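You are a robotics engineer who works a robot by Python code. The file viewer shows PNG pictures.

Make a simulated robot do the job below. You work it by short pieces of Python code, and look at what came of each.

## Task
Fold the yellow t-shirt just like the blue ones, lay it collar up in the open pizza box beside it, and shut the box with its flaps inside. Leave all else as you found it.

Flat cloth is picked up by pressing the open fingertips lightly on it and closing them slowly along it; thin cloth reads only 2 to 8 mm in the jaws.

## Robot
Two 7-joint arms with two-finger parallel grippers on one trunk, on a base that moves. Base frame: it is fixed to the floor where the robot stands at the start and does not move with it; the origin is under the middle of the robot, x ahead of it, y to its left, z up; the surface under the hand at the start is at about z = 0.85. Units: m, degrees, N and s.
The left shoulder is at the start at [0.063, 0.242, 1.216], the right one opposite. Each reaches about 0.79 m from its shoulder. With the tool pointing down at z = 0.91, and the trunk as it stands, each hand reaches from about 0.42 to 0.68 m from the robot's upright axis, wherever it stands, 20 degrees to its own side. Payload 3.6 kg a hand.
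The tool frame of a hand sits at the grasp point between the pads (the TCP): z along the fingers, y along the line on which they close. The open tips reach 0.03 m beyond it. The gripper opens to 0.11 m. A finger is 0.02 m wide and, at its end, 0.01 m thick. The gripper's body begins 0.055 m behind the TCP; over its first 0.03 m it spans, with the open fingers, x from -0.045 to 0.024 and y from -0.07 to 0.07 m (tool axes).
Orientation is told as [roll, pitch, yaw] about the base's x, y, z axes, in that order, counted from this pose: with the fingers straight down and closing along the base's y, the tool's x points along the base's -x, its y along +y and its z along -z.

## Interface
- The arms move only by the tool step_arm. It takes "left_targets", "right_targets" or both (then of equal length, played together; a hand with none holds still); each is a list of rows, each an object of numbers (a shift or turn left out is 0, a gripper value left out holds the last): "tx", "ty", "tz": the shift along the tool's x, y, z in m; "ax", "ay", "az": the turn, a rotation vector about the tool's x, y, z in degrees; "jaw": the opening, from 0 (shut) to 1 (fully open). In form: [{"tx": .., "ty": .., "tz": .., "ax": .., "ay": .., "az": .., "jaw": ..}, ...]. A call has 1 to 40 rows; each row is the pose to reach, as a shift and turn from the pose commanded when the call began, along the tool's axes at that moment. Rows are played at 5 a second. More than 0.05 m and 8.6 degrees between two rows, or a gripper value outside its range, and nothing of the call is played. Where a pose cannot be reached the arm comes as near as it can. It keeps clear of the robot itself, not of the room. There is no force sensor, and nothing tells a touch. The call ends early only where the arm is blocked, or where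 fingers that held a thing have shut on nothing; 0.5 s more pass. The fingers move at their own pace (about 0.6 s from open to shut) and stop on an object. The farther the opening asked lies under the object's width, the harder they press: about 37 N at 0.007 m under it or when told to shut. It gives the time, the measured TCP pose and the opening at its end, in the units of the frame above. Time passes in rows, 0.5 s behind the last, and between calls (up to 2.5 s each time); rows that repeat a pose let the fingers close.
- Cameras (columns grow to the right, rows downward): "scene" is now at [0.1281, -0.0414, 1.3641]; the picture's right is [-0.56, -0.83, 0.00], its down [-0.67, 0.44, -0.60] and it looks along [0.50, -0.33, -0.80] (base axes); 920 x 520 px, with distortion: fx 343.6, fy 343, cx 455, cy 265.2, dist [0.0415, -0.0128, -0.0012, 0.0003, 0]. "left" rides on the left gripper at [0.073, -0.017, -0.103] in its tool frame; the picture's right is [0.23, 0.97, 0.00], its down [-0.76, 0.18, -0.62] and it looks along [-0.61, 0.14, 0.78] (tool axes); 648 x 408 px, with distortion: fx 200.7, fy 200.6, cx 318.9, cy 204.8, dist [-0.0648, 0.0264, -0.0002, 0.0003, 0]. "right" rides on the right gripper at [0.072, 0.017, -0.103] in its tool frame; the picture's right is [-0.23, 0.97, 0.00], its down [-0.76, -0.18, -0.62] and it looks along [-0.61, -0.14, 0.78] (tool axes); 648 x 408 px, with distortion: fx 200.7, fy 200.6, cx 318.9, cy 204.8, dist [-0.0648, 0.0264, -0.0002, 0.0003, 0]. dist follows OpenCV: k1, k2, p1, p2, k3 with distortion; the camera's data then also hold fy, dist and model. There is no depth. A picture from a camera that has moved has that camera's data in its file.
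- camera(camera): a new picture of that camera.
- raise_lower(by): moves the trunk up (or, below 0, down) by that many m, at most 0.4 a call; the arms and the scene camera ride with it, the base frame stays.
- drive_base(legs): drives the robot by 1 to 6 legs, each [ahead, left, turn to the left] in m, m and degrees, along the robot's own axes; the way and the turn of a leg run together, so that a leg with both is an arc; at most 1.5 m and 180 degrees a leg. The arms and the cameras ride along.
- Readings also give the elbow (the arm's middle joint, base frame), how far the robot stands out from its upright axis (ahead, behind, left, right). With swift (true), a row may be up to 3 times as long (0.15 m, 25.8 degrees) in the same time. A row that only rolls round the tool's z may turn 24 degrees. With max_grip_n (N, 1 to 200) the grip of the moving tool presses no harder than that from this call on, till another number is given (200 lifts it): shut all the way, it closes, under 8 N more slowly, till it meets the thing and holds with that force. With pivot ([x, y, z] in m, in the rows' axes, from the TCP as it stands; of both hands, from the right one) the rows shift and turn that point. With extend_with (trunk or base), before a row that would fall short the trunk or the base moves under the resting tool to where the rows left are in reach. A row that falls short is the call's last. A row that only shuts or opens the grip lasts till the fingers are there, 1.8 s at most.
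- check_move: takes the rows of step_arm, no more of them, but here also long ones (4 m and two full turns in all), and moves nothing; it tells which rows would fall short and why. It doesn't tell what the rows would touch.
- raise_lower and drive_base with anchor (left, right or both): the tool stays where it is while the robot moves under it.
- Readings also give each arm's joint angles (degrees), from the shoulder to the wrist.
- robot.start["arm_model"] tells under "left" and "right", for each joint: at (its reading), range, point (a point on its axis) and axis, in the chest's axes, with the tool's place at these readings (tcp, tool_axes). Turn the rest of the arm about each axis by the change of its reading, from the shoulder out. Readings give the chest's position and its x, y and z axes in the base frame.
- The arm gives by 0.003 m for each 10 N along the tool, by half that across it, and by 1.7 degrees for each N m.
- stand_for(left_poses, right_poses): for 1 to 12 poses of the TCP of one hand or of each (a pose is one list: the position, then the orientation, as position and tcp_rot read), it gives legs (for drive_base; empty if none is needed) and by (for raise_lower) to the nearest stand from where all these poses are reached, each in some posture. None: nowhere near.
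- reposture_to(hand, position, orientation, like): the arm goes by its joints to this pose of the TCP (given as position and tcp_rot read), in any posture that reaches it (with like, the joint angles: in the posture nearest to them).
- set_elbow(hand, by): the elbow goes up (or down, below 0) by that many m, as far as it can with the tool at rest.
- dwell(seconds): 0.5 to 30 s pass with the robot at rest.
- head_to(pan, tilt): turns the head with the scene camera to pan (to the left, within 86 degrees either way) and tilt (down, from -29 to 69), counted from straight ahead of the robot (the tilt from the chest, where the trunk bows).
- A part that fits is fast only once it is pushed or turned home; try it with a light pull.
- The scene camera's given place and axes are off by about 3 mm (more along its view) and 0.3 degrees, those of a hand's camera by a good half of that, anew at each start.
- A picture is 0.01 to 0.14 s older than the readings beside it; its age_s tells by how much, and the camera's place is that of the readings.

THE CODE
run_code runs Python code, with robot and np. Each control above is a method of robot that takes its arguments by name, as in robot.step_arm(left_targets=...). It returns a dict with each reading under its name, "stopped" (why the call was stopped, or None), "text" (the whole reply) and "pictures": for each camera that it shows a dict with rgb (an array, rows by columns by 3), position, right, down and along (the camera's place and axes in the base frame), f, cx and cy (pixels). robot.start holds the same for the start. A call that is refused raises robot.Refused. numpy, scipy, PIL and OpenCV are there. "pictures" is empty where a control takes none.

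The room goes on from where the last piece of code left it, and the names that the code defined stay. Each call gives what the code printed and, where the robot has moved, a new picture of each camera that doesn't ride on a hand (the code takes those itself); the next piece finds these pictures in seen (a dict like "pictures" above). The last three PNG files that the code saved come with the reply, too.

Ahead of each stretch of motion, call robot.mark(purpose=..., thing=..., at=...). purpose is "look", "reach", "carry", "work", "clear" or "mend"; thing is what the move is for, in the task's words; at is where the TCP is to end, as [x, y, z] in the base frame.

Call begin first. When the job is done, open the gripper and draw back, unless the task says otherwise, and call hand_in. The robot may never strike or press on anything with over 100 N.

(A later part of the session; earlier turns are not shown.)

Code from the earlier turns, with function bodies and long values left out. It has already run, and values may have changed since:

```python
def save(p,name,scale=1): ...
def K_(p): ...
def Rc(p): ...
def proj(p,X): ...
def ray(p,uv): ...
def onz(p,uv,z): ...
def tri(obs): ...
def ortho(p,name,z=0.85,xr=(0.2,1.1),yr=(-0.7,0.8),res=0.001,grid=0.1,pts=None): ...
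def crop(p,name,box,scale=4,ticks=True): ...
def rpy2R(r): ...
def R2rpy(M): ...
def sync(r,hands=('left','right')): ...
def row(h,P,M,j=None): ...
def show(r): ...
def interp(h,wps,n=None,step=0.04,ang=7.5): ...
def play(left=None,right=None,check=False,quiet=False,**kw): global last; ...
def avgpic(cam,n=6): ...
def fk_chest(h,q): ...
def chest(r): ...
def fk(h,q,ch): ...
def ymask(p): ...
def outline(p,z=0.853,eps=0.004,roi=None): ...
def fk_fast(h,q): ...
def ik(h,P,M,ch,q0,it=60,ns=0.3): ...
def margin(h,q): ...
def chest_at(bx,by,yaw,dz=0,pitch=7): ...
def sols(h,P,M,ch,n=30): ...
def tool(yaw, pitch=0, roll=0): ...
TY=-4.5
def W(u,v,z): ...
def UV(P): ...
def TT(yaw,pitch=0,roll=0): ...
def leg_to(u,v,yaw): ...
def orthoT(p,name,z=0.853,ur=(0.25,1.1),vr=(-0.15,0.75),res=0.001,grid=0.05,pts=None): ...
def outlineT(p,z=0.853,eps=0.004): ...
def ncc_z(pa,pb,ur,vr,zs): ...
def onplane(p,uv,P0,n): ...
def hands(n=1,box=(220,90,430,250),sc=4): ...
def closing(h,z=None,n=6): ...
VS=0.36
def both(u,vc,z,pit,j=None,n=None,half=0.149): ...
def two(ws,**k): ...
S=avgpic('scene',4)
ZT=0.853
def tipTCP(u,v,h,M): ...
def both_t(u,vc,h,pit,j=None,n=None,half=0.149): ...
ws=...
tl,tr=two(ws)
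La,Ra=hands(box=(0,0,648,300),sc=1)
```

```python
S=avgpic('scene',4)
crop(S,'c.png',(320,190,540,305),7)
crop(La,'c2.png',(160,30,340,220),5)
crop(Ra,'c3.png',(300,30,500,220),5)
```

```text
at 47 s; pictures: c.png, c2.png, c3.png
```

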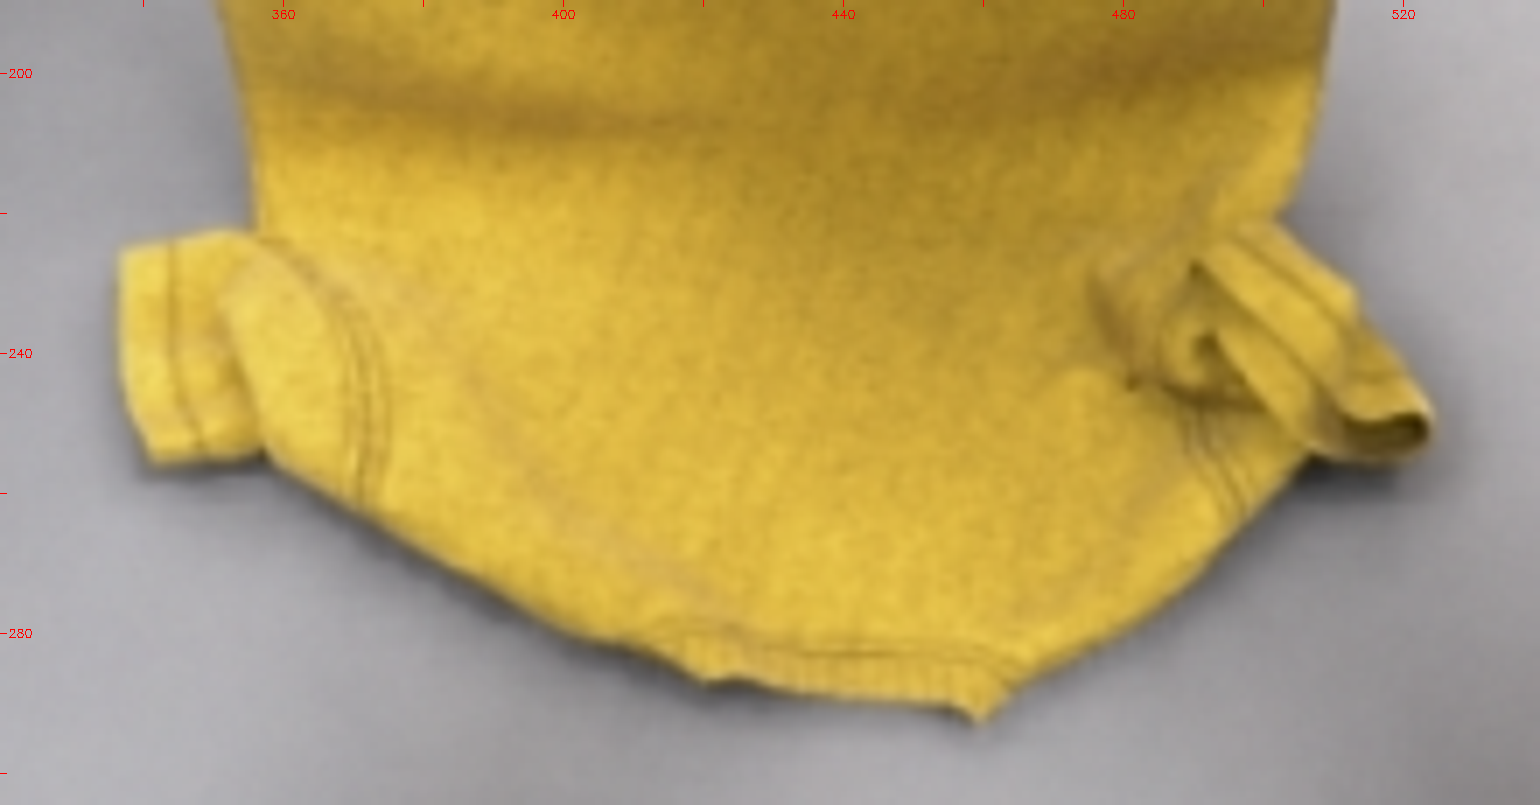

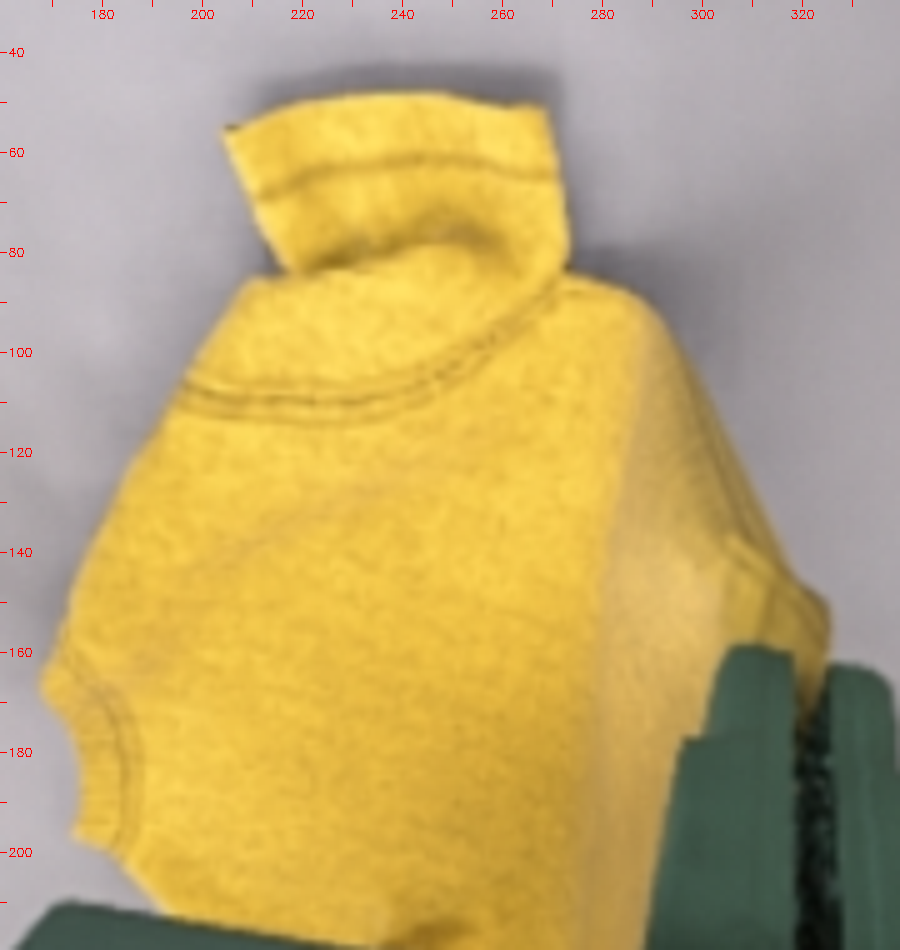

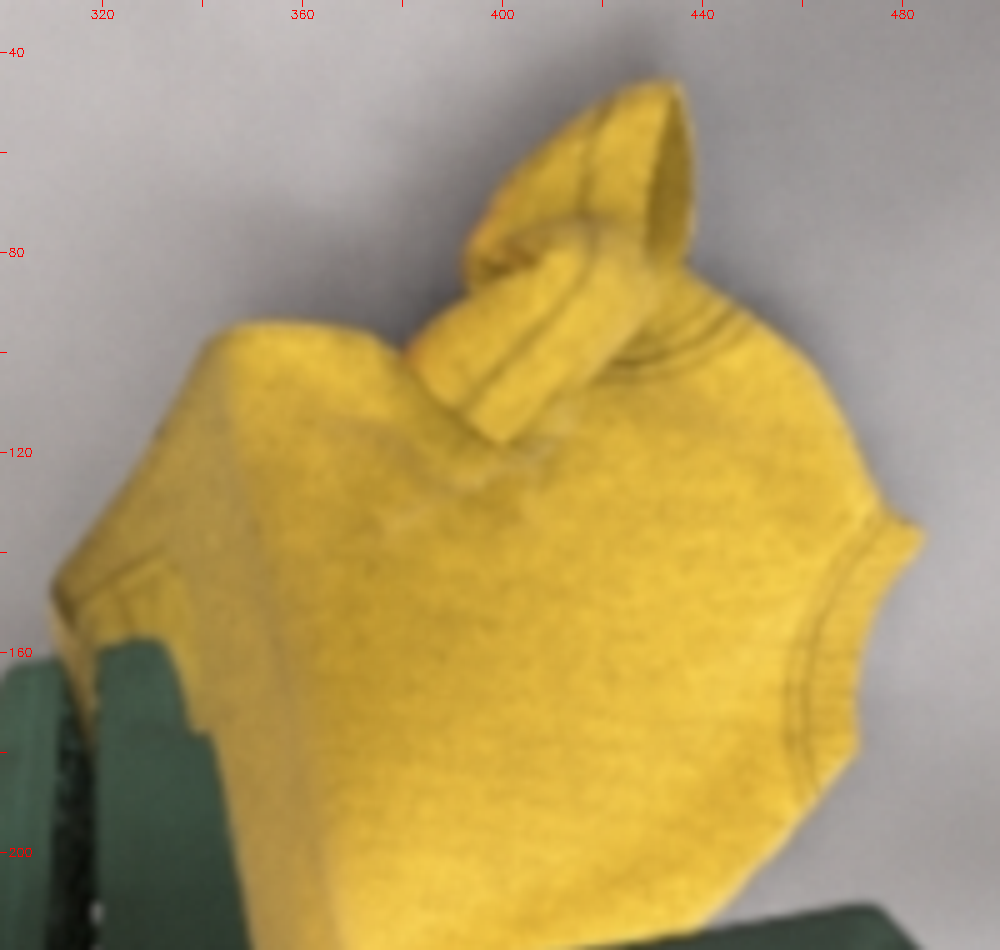

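```python
save(La,'l.png',2)
print('collar',UV(onz(S,[(420,287),(459,292)],0.855)).round(3))
for z in (0.86,0.92):
  for x in (0.16,0.14,0.12,0.10,0.08,0.06):
    r=robot.check_move(right_targets=[row('right',W(0.4,0.15,1.0),TT(0,0)),row('right',W(x,0.30,z),TT(0,40,20))]); print(z,x,r['text'][:230])
```

```text
collar [[0.431 0.379 0.855]
 [0.42  0.301 0.855]]
0.86 0.16 every row is in reach
0.86 0.14 every row is in reach
0.86 0.12 every row is in reach
0.86 0.1 every row is in reach
0.86 0.08 every row is in reach
0.86 0.06 right hand would fall short: row 2 (row 2: the arm would meet the robot's body; short by 0.079 m and 9.0 degrees; no clear posture reaches the last pose from here; it does with the base 0.0 m ahead and 0.1 to the left; with extend
0.92 0.16 every row is in reach
0.92 0.14 right hand would fall short: row 2 (row 2: the arm would meet the robot's body; short by 0.01 m and 1.0 degrees; the last pose is in reach with the trunk moved by 0.05 m; with extend_with the robot looks for a place from which the
0.92 0.12 right hand would fall short: row 2 (row 2: the arm would meet the robot's body; short by 0.05 m and 7.0 degrees; the last pose is in reach with the trunk moved by 0.05 m; with extend_with the robot looks for a place from which the
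0.92 0.1 right hand would fall short: row 2 (row 2: the arm would meet the robot's body; short by 0.082 m and 11.0 degrees; the last pose is in reach with the trunk moved by 0.05 m; with extend_with the robot looks for a place from which t
0.92 0.08 right hand would fall short: row 2 (row 2: the arm would meet the robot's body; short by 0.11 m and 14.0 degrees; no clear posture reaches the last pose from here; it does with the base -0.071 m ahead and 0.071 to the left; with e
0.92 0.06 right hand would fall short: row 2 (row 2: the arm would meet the robot's body; short by 0.137 m and 17.0 degrees; no clear posture reaches the last pose from here; it does with the base -0.071 m ahead and 0.071 to the left; with
at 47 s; pictures: scene, l.png
```

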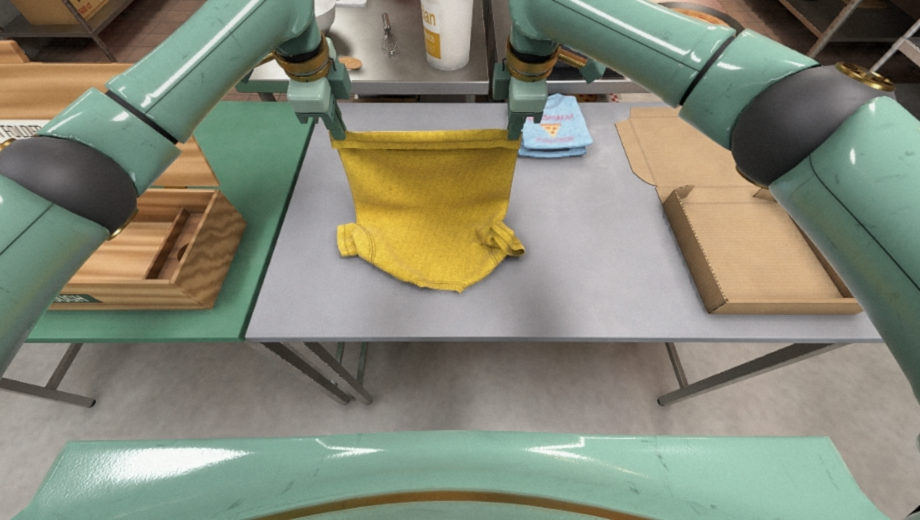

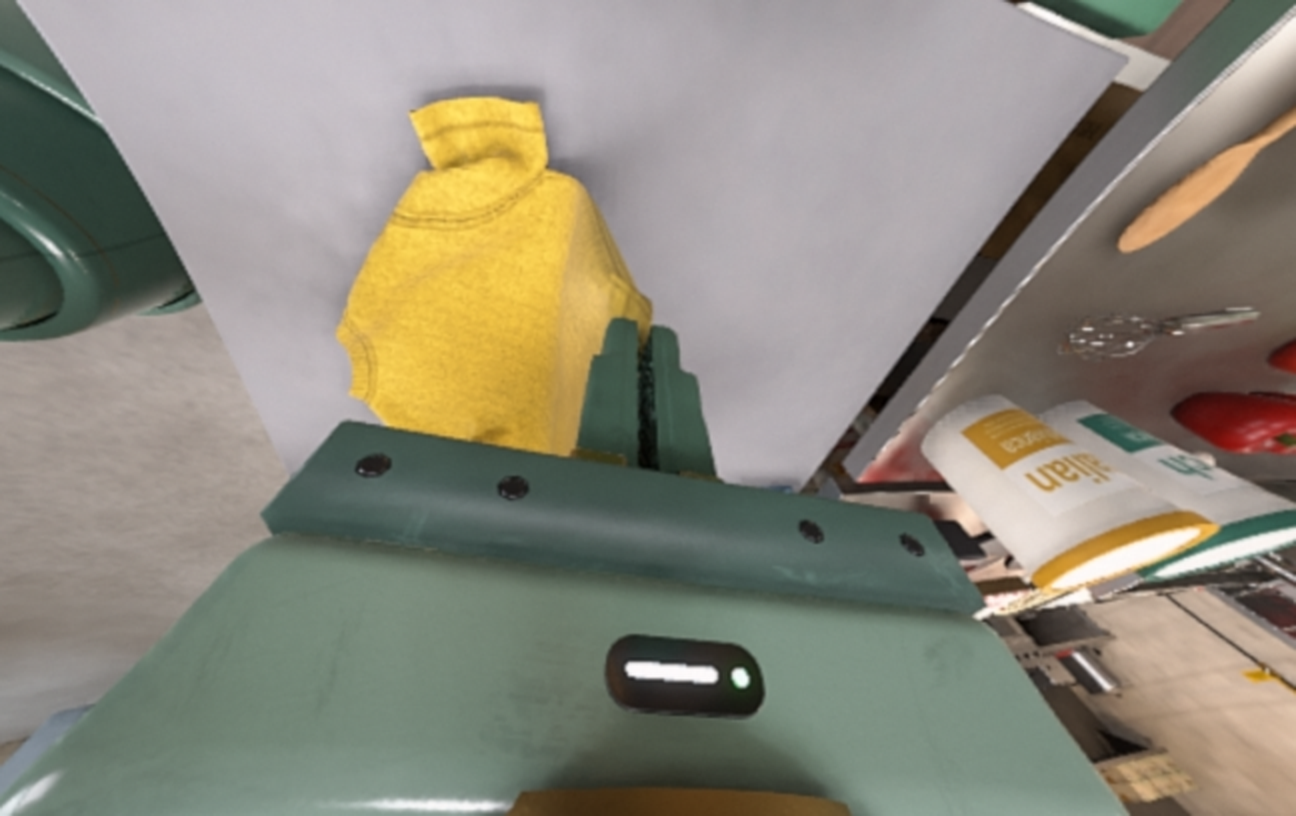

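```python
VS=0.348
robot.mark(purpose='work',thing='yellow t-shirt',at=list(W(0.845,VS+0.149,0.895)))
last=robot.drive_base(legs=[leg_to(0.22,0.315,TY)],anchor='both'); show(last); sync(last)
ws=[both_t(0.79,VS,0.06,-14,n=7),both_t(0.83,VS,0.022,-16,n=2),both_t(0.85,VS,0.012,-18,n=1)]
tl,tr=two(ws)
c=play(left=tl,right=tr,check=True)
if 'every row' in c['text'] and not last['stopped']:
    r=play(left=tl,right=tr)
    La,Ra=hands(box=(0,0,648,300),sc=1)
```

```text
t 51.7 stopped None
  left [0.6469, 0.46, 1.0989] [12.1, 0.1, -94.6] w 0.0033 q [65.0, 48.7, -64.9, 128.7, 109.4, -124.7, 25.6] elb [0.5251, 0.733, 1.2232]
  right [0.6242, 0.163, 1.0986] [-11.8, -0.2, 85.7] w 0.0036 q [86.2, 33.7, -89.2, 122.5, 106.9, -109.5, 33.9] elb [0.5281, -0.119, 1.2851]
  base [0.2478, 0.2989, -4.3] chest [0.2654, 0.2935, 1.3193] [0.9955, -0.0776, -0.0551] trunk [-0.433, 0.33] out [0.43, 0.3, 0.53, 0.45]
every row is in reach
t 54.8 stopped None
  left [0.8776, 0.4291, 0.8924] [17.9, -0.1, -94.6] w 0.0036 q [57.9, 12.6, -60.7, 43.8, 63.8, -73.1, -40.6] elb [0.568, 0.5561, 1.151]
  right [0.8543, 0.1325, 0.8937] [-17.8, -0.2, 85.5] w 0.0036 q [65.5, 4.5, -81.3, 35.5, 75.4, -66.4, -34.3] elb [0.545, 0.0342, 1.1768]
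  base [0.2478, 0.299, -4.3] chest [0.2658, 0.2934, 1.3193] [0.9954, -0.0776, -0.0554] trunk [-0.433, 0.33] out [0.66, 0.3, 0.36, 0.31]
  err left [ 0.5 -0.4 -1.1] mm 0.2 deg
  err right [0.5 0.1 0.2] mm 0.3 deg
at 55 s; pictures: scene, h.png
```

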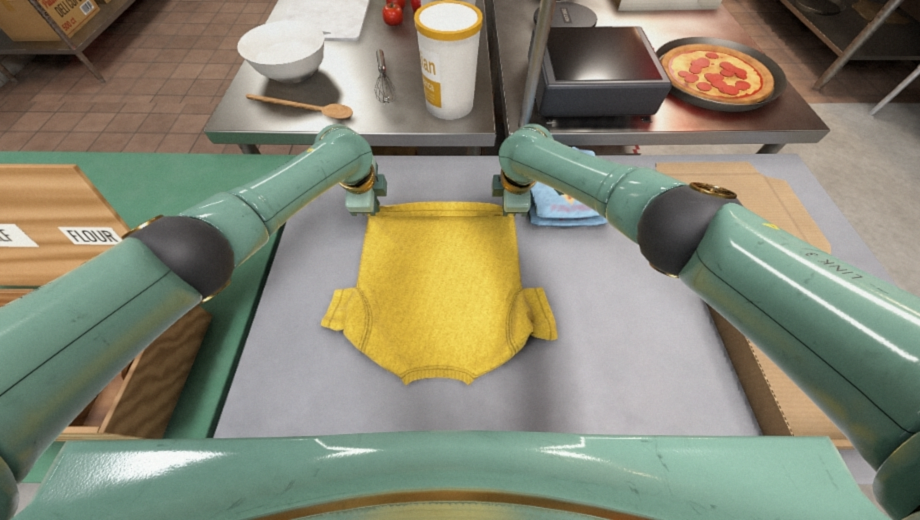

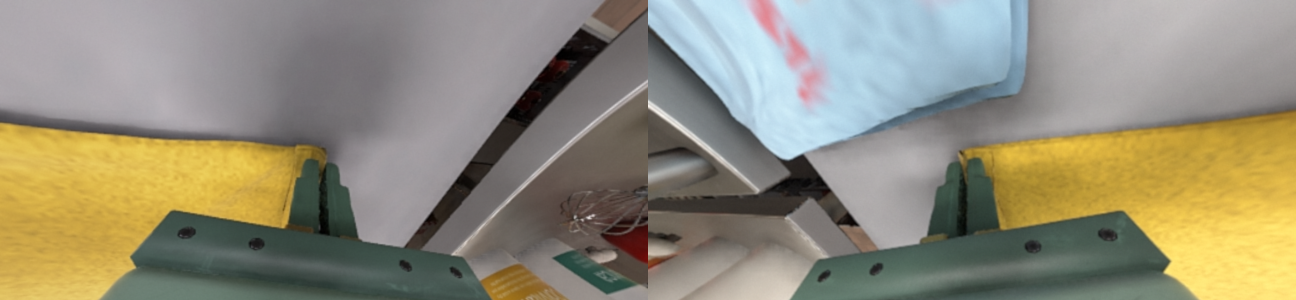

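```python
ws=[both_t(0.858,VS,0.013,-19,j=0.12,n=1),both_t(0.872,VS,0.015,-21,j=0.36,n=2)]
tl,tr=two(ws)
robot.mark(purpose='clear',thing='yellow t-shirt',at=list(tl[-1][0]))
c=play(left=tl,right=tr,check=True)
if 'every row' in c['text']:
    r=play(left=tl,right=tr)
    La,Ra=hands()
    S=avgpic('scene',2); crop(S,'c.png',(310,170,570,400),5)
```

```text
every row is in reach
t 55.9 stopped None
  left [0.8973, 0.428, 0.8954] [21.0, -0.2, -94.6] w 0.0393 q [59.9, 9.5, -60.6, 36.1, 61.8, -66.7, -45.6] elb [0.574, 0.5381, 1.16]
  right [0.8742, 0.1313, 0.8978] [-20.8, -0.1, 85.5] w 0.0393 q [66.7, -0.8, -80.3, 24.2, 74.5, -60.5, -41.6] elb [0.549, 0.062, 1.184]
  base [0.2477, 0.299, -4.3] chest [0.2651, 0.2939, 1.3193] [0.9955, -0.0776, -0.0549] trunk [-0.433, 0.33] out [0.68, 0.3, 0.34, 0.3]
  err left [-0.3  0.1 -0.6] mm 0.2 deg
  err right [-0.   0.5  1.8] mm 0.2 deg
at 56 s; pictures: scene, h.png, c.png
```

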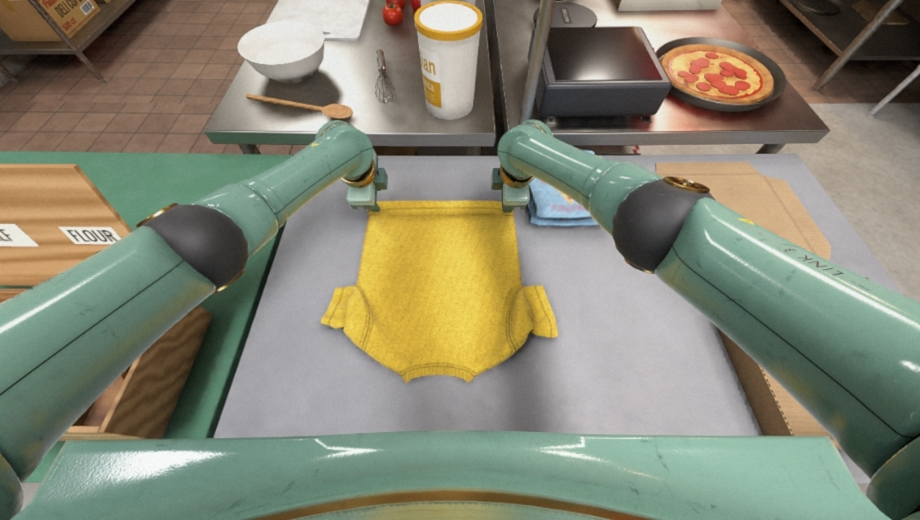

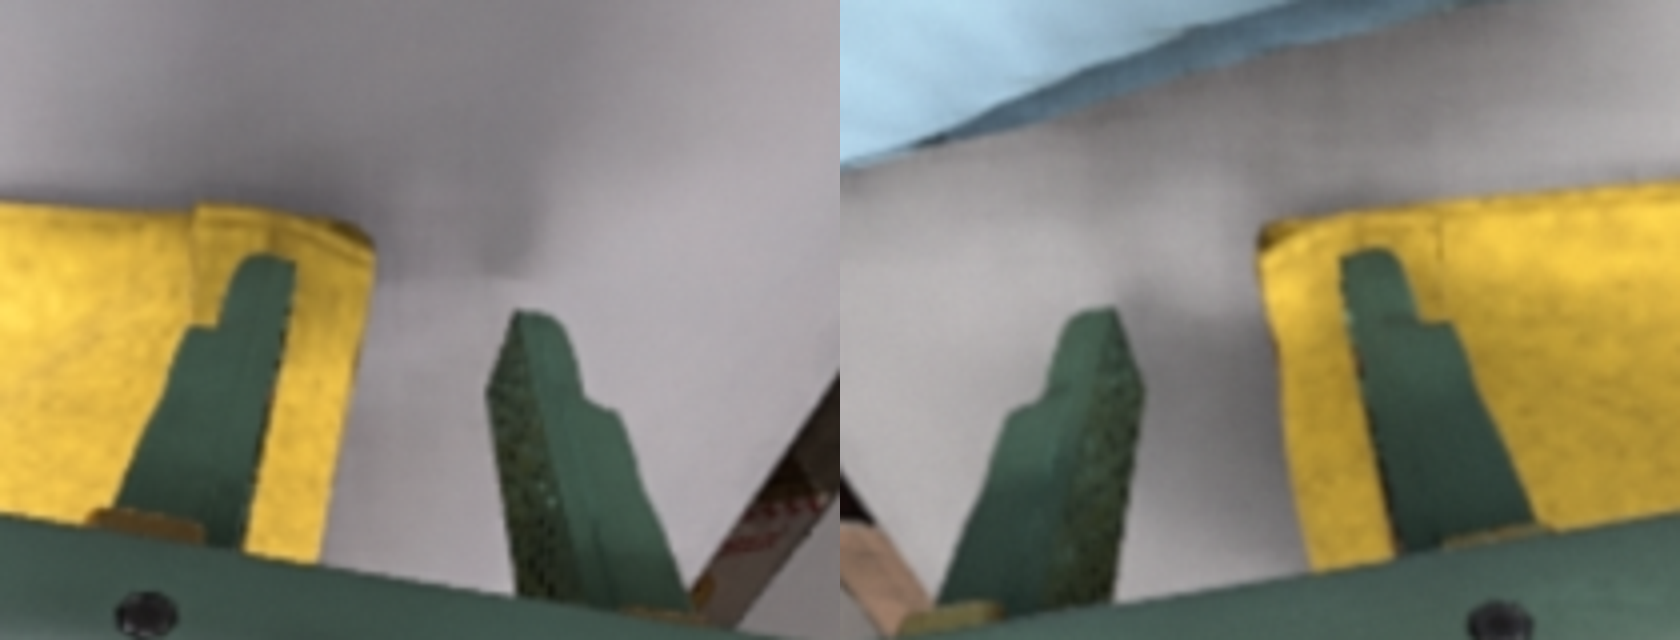

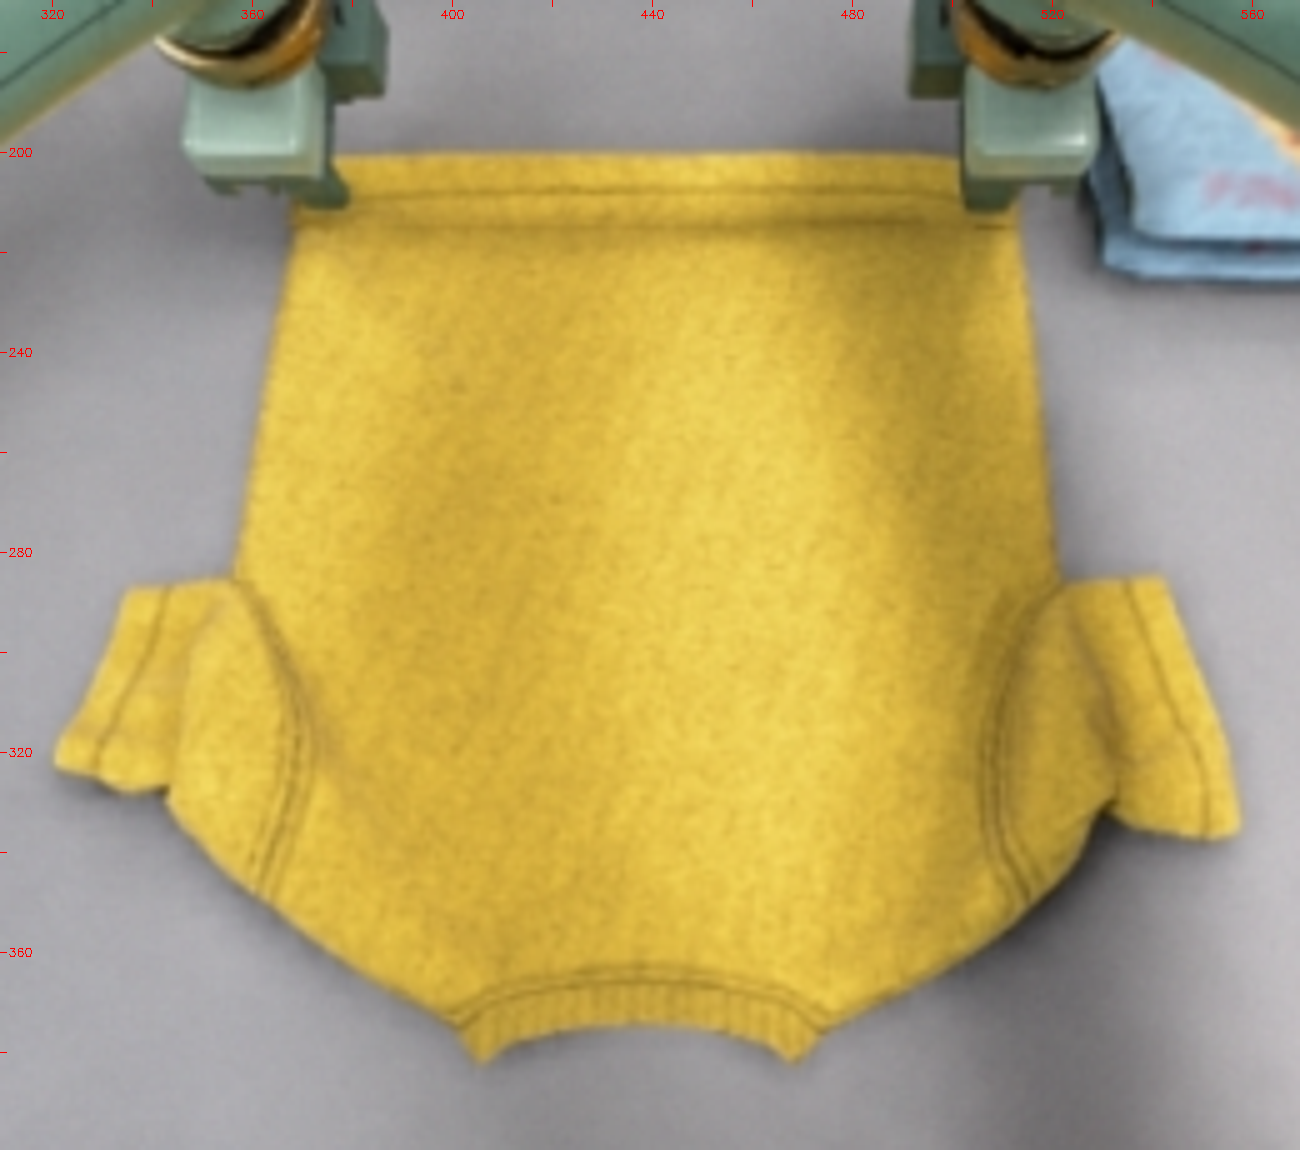

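```python
ws=[both_t(0.866,VS,0.05,-22,n=2)]
tl,tr=two(ws)
robot.mark(purpose='clear',thing='yellow t-shirt',at=list(tl[-1][0]))
r=play(left=tl,right=tr)
La,Ra=hands()
S=avgpic('scene',2); orthoT(S,'o.png',z=0.856,ur=(0.35,0.95),vr=(0.05,0.65),res=0.0006)
```

```text
t 56.9 stopped None
  left [0.8922, 0.4287, 0.9292] [21.8, 0.0, -94.6] w 0.0396 q [59.1, 15.3, -59.7, 50.6, 62.5, -75.7, -37.0] elb [0.5709, 0.57, 1.1581]
  right [0.8682, 0.1315, 0.9303] [-22.0, -0.1, 85.4] w 0.0396 q [67.8, 8.6, -81.2, 44.8, 72.4, -69.0, -27.9] elb [0.5489, 0.0108, 1.1887]
  base [0.2478, 0.299, -4.3] chest [0.2665, 0.2936, 1.3191] [0.9954, -0.0776, -0.0558] trunk [-0.433, 0.33] out [0.67, 0.3, 0.37, 0.33]
  err left [ 1.1  0.3 -1.6] mm 0.2 deg
  err right [ 0.5  0.2 -0.5] mm 0.1 deg
at 57 s; pictures: scene, h.png, o.png
```

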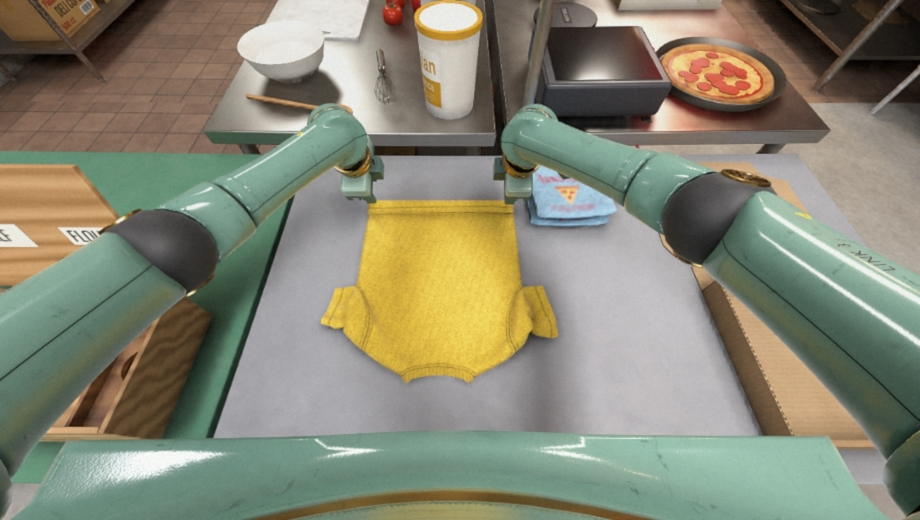

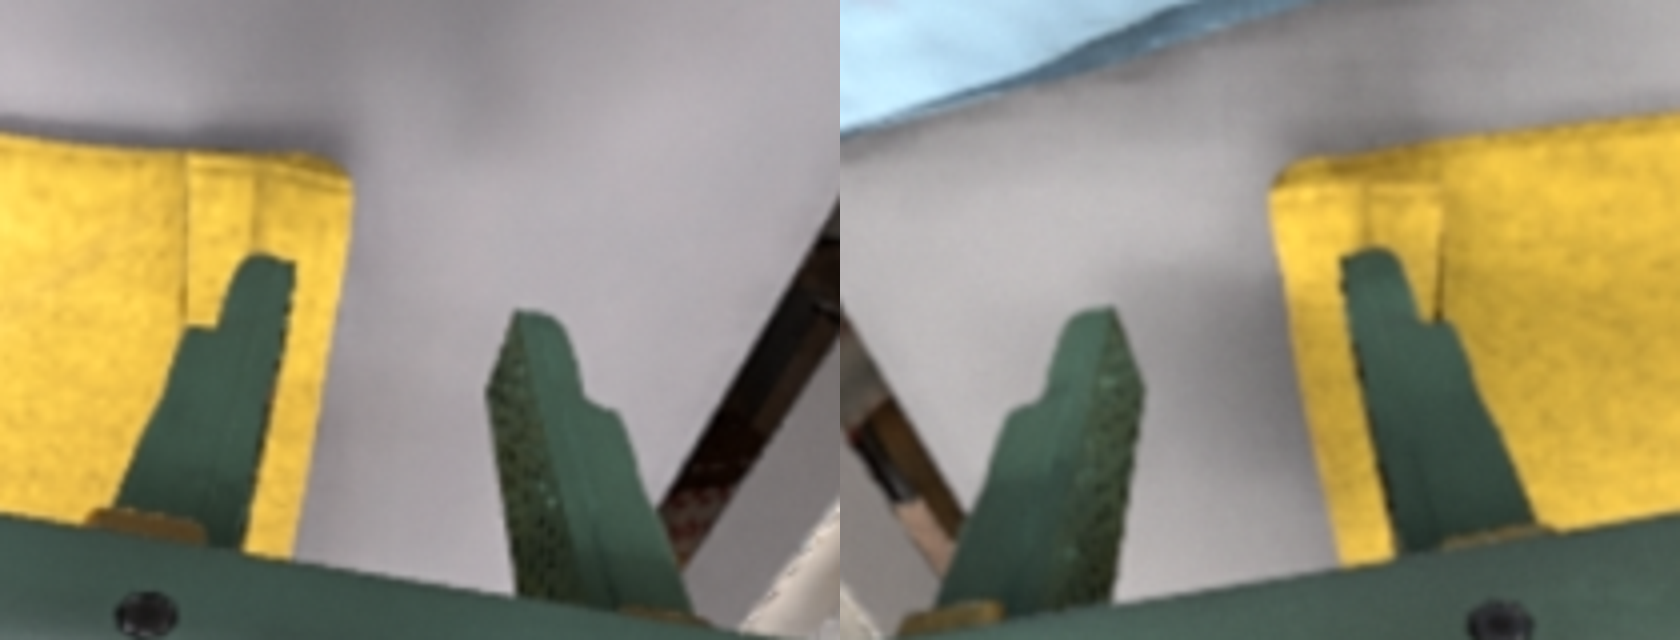

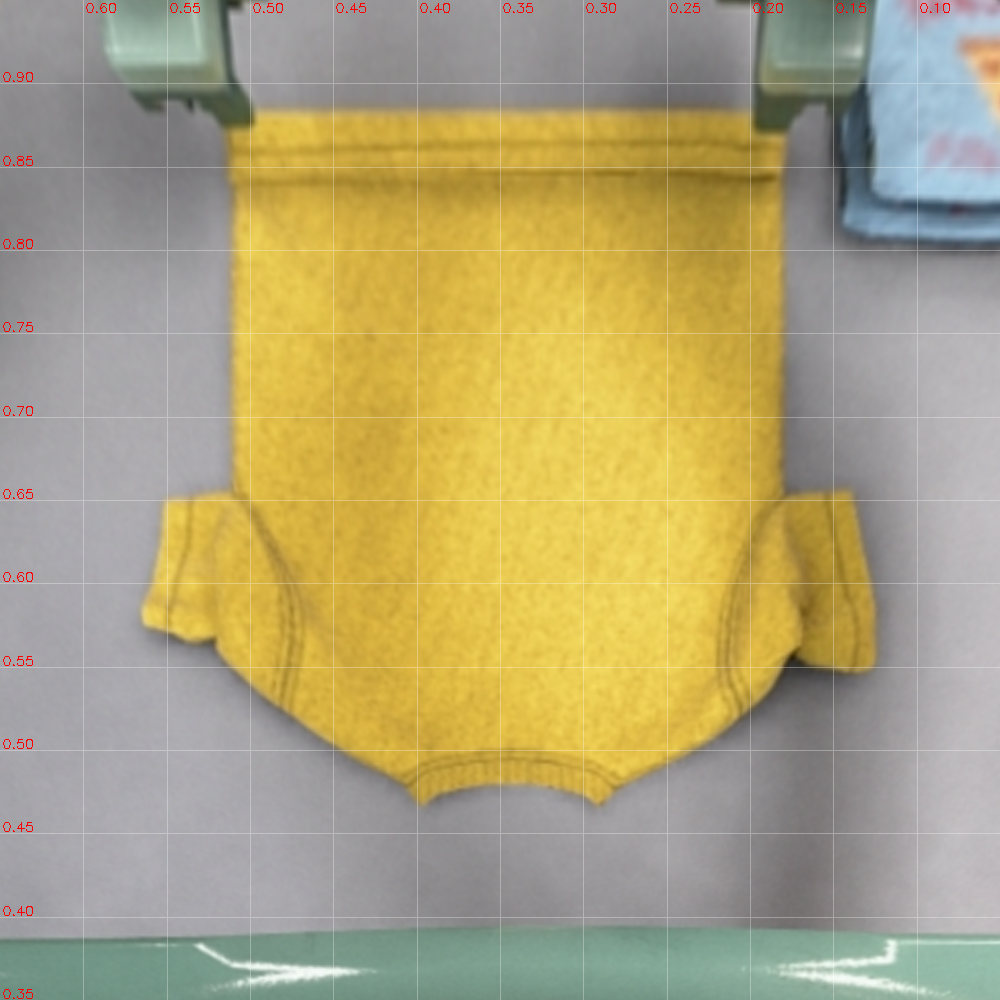

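```python
def both_g(u,vc,hl,hr,pit,roll,j=None,n=None,half=0.149):
    Ml,Mr=TT(-90,pit,-roll),TT(90,pit,roll)
    a=(tipTCP(u,vc+half,hl,Ml),Ml,j); b=(tipTCP(u,vc-half,hr,Mr),Mr,j)
    if n: a+=(n,); b+=(n,)
    return a,b
ws=[both_g(0.857,VS,0.022,0.024,-36,0,j=0.03,n=3,half=0.115),both_g(0.857,VS,0.007,0.009,-36,0,n=2,half=0.115)]
tl,tr=two(ws)
t2=two(ws+[both_g(0.902,VS,0.006,0.008,-42,0,n=3,half=0.115)])
c=play(left=t2[0],right=t2[1],check=True)
if 'every row' in c['text']:
    robot.mark(purpose='mend',thing='yellow t-shirt',at=list(tl[-1][0]))
    r=play(left=tl,right=tr)
    La,Ra=hands()
```

```text
every row is in reach
t 58.4 stopped None
  left [0.8736, 0.3952, 0.8864] [36.3, -0.2, -94.5] w 0.0024 q [50.6, 16.0, -65.0, 58.7, 38.0, -59.5, -23.4] elb [0.5421, 0.5752, 1.1199]
  right [0.8555, 0.1673, 0.8901] [-36.2, 0.1, 85.3] w 0.0024 q [62.6, 8.1, -89.9, 51.7, 46.9, -56.6, -7.3] elb [0.5339, 0.015, 1.1599]
  base [0.2477, 0.299, -4.3] chest [0.2645, 0.2937, 1.3196] [0.9955, -0.0776, -0.0543] trunk [-0.433, 0.33] out [0.64, 0.3, 0.38, 0.33]
  err left [ 0.5 -0.5  2.1] mm 0.4 deg
  err right [0.4 0.9 3.8] mm 0.3 deg
at 58 s; pictures: scene, h.png
```

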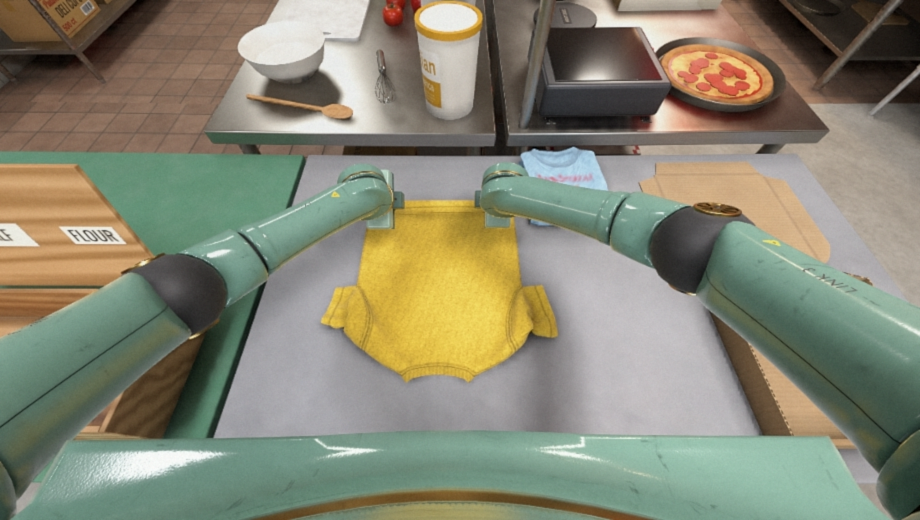

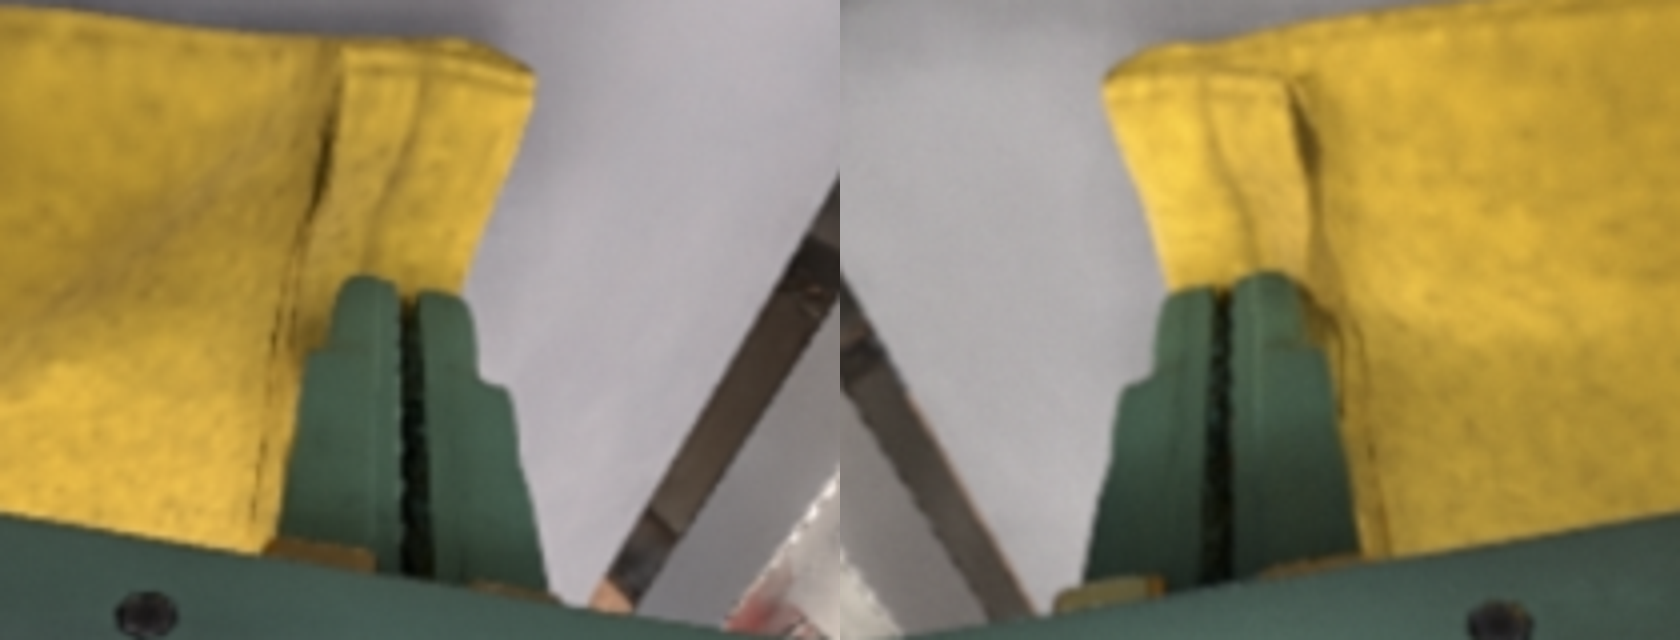

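```python
ws=[both_g(0.859,VS,0.0087,0.0122,-36,0,n=1,half=0.115),both_g(0.879,VS,0.0088,0.0122,-38,0,n=3,half=0.115)]
tl,tr=two(ws)
robot.mark(purpose='mend',thing='yellow t-shirt',at=list(tl[-1][0]))
r=play(left=tl,right=tr)
La,Ra=hands()
S=avgpic('scene',2); orthoT(S,'o.png',z=0.856,ur=(0.35,0.95),vr=(0.05,0.65),res=0.0006)
```

```text
t 59.7 stopped None
  left [0.894, 0.394, 0.8863] [38.0, -0.3, -94.6] w 0.0027 q [52.7, 13.0, -65.4, 51.1, 36.9, -53.8, -26.8] elb [0.55, 0.5589, 1.1269]
  right [0.876, 0.1649, 0.8905] [-38.2, -0.1, 85.5] w 0.0027 q [63.1, 4.6, -89.9, 43.2, 46.0, -50.7, -11.6] elb [0.537, 0.0339, 1.1611]
  base [0.2478, 0.299, -4.3] chest [0.2648, 0.2937, 1.3193] [0.9955, -0.0775, -0.0546] trunk [-0.433, 0.33] out [0.67, 0.3, 0.36, 0.31]
  err left [-0.2 -0.1  0.9] mm 0.3 deg
  err right [-0.2  0.1  1.7] mm 0.2 deg
at 60 s; pictures: scene, h.png, o.png
```

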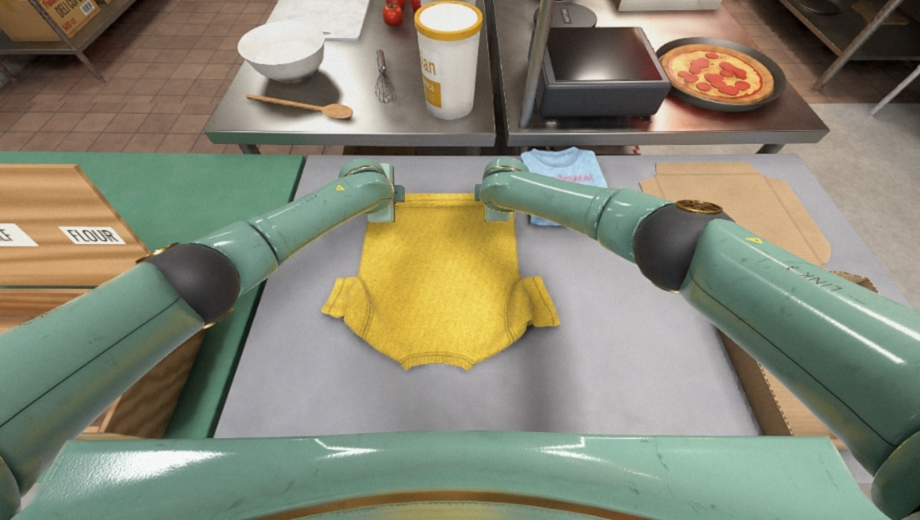

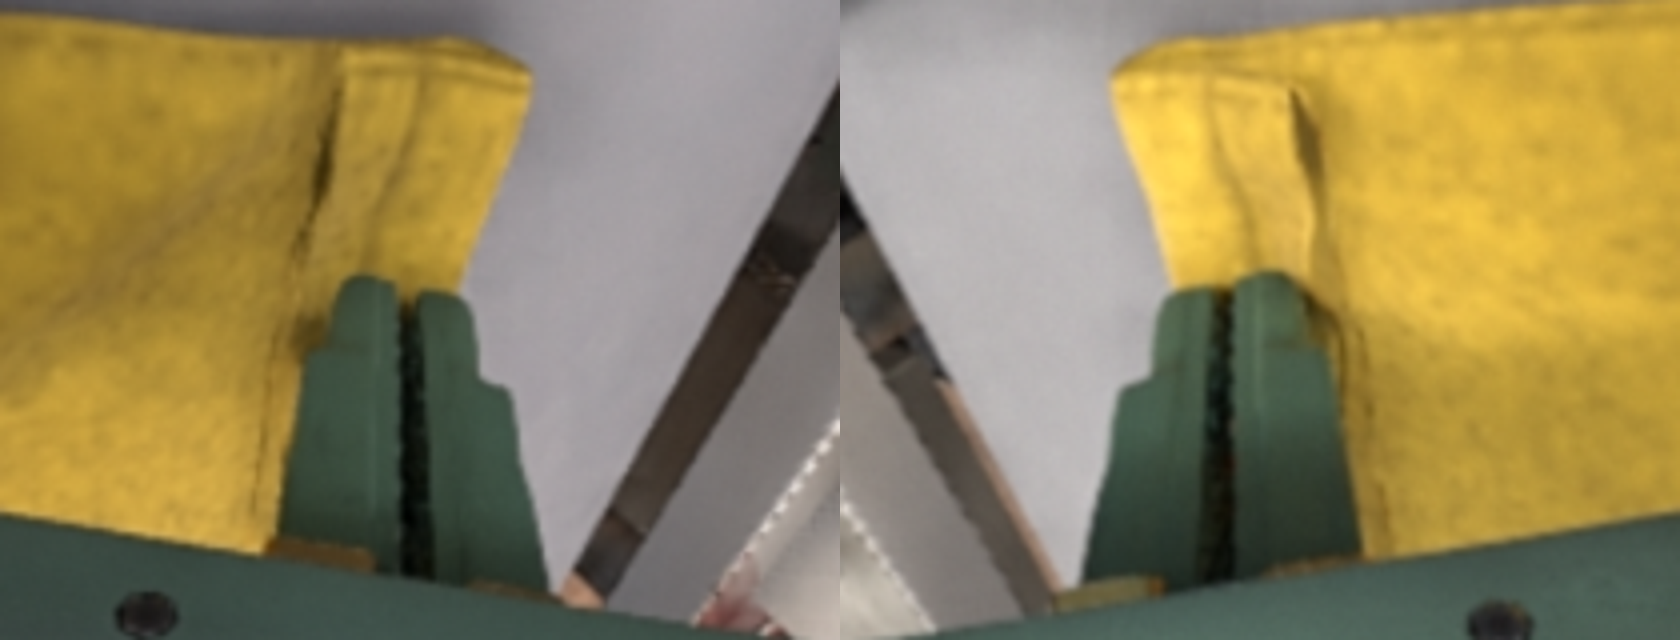

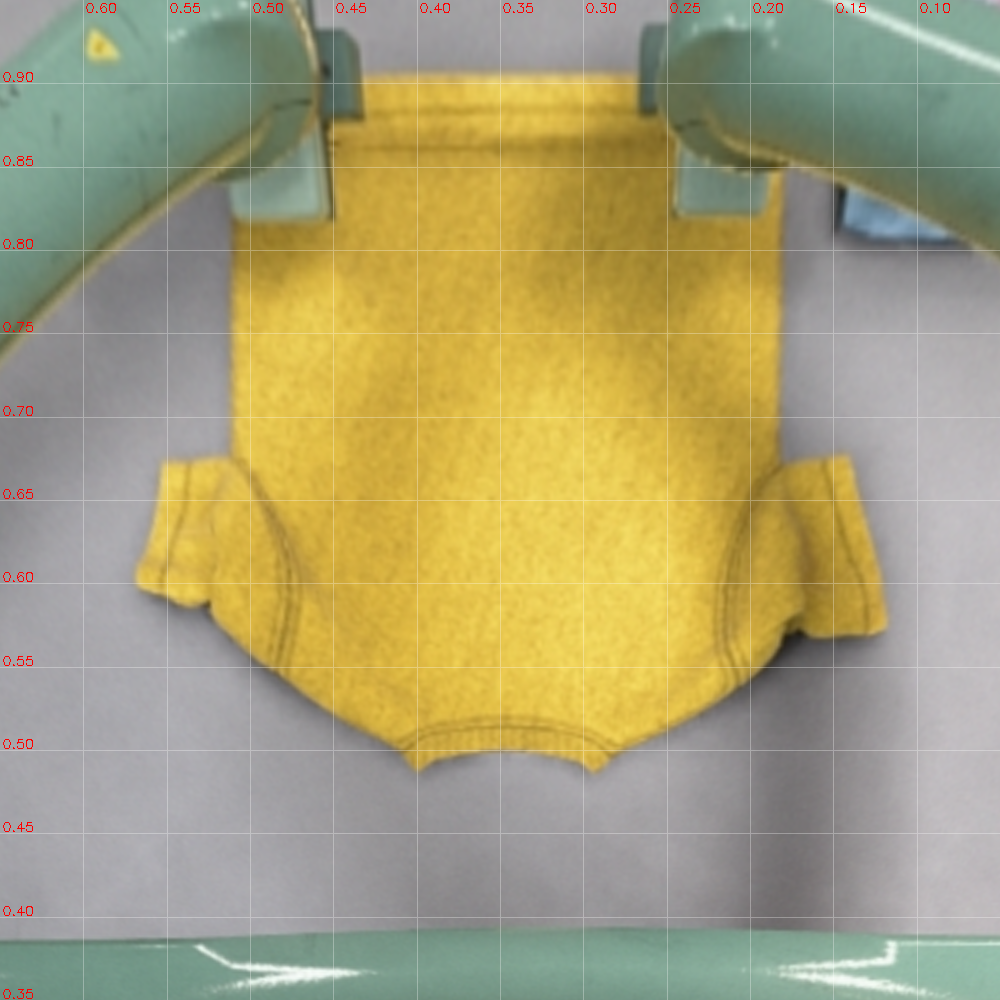

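```python
def pose(u,v,h,yaw,pit=0,roll=0,j=None,n=None):
    M=TT(yaw,pit,roll); a=(tipTCP(u,v,h,M),M,j)
    return a+(n,) if n else a
tl=interp('left',[pose(0.875,VS+0.115,0.035,-88,-37,n=1),pose(0.868,VS+0.06,0.05,-45,-37,j=0.5,n=6),pose(0.879,VS+0.002,0.026,0,-37,j=1.0,n=6),pose(0.879,VS+0.002,0.0105,0,-37,n=2)])
tr=interp('right',[pose(0.872,VS-0.115,0.04,88,-37,n=1),pose(0.70,VS-0.08,0.07,48,-20,j=0.5,n=6),pose(0.555,VS+0.002,0.025,0,0,j=1.0,n=7),pose(0.555,VS+0.002,0.0,0,0,n=2)])
c=play(left=tl,right=tr,check=True)
```

```text
every row is in reach
at 60 s; pictures: scene
```

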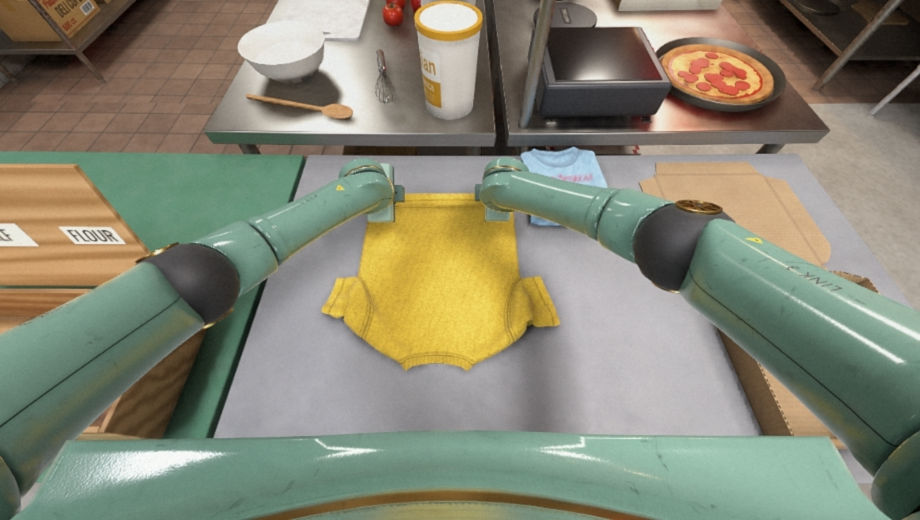

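```python
robot.mark(purpose='mend',thing='yellow t-shirt',at=list(tl[-1][0]))
r=play(left=tl,right=tr)
La,Ra=hands(box=(180,90,470,250),sc=3)
```

```text
t 63.3 stopped None
  left [0.8859, 0.2808, 0.8869] [0.1, -37.0, -4.7] w 0.1095 q [53.2, -11.9, -41.9, 26.2, 13.6, -51.1, 56.5] elb [0.5419, 0.4309, 1.1419]
  right [0.5808, 0.306, 0.8877] [0.7, -0.4, -4.7] w 0.1098 q [44.3, 5.4, -78.8, 88.9, 77.6, -112.0, 114.1] elb [0.4759, 0.0341, 1.087]
  base [0.2478, 0.2989, -4.3] chest [0.2647, 0.2933, 1.3199] [0.9955, -0.0777, -0.0543] trunk [-0.433, 0.33] out [0.66, 0.3, 0.3, 0.31]
  err left [ 0.1 -0.6 -0.6] mm 0.2 deg
  err right [0.1 0.6 4.7] mm 0.8 deg
at 63 s; pictures: scene, h.png
```

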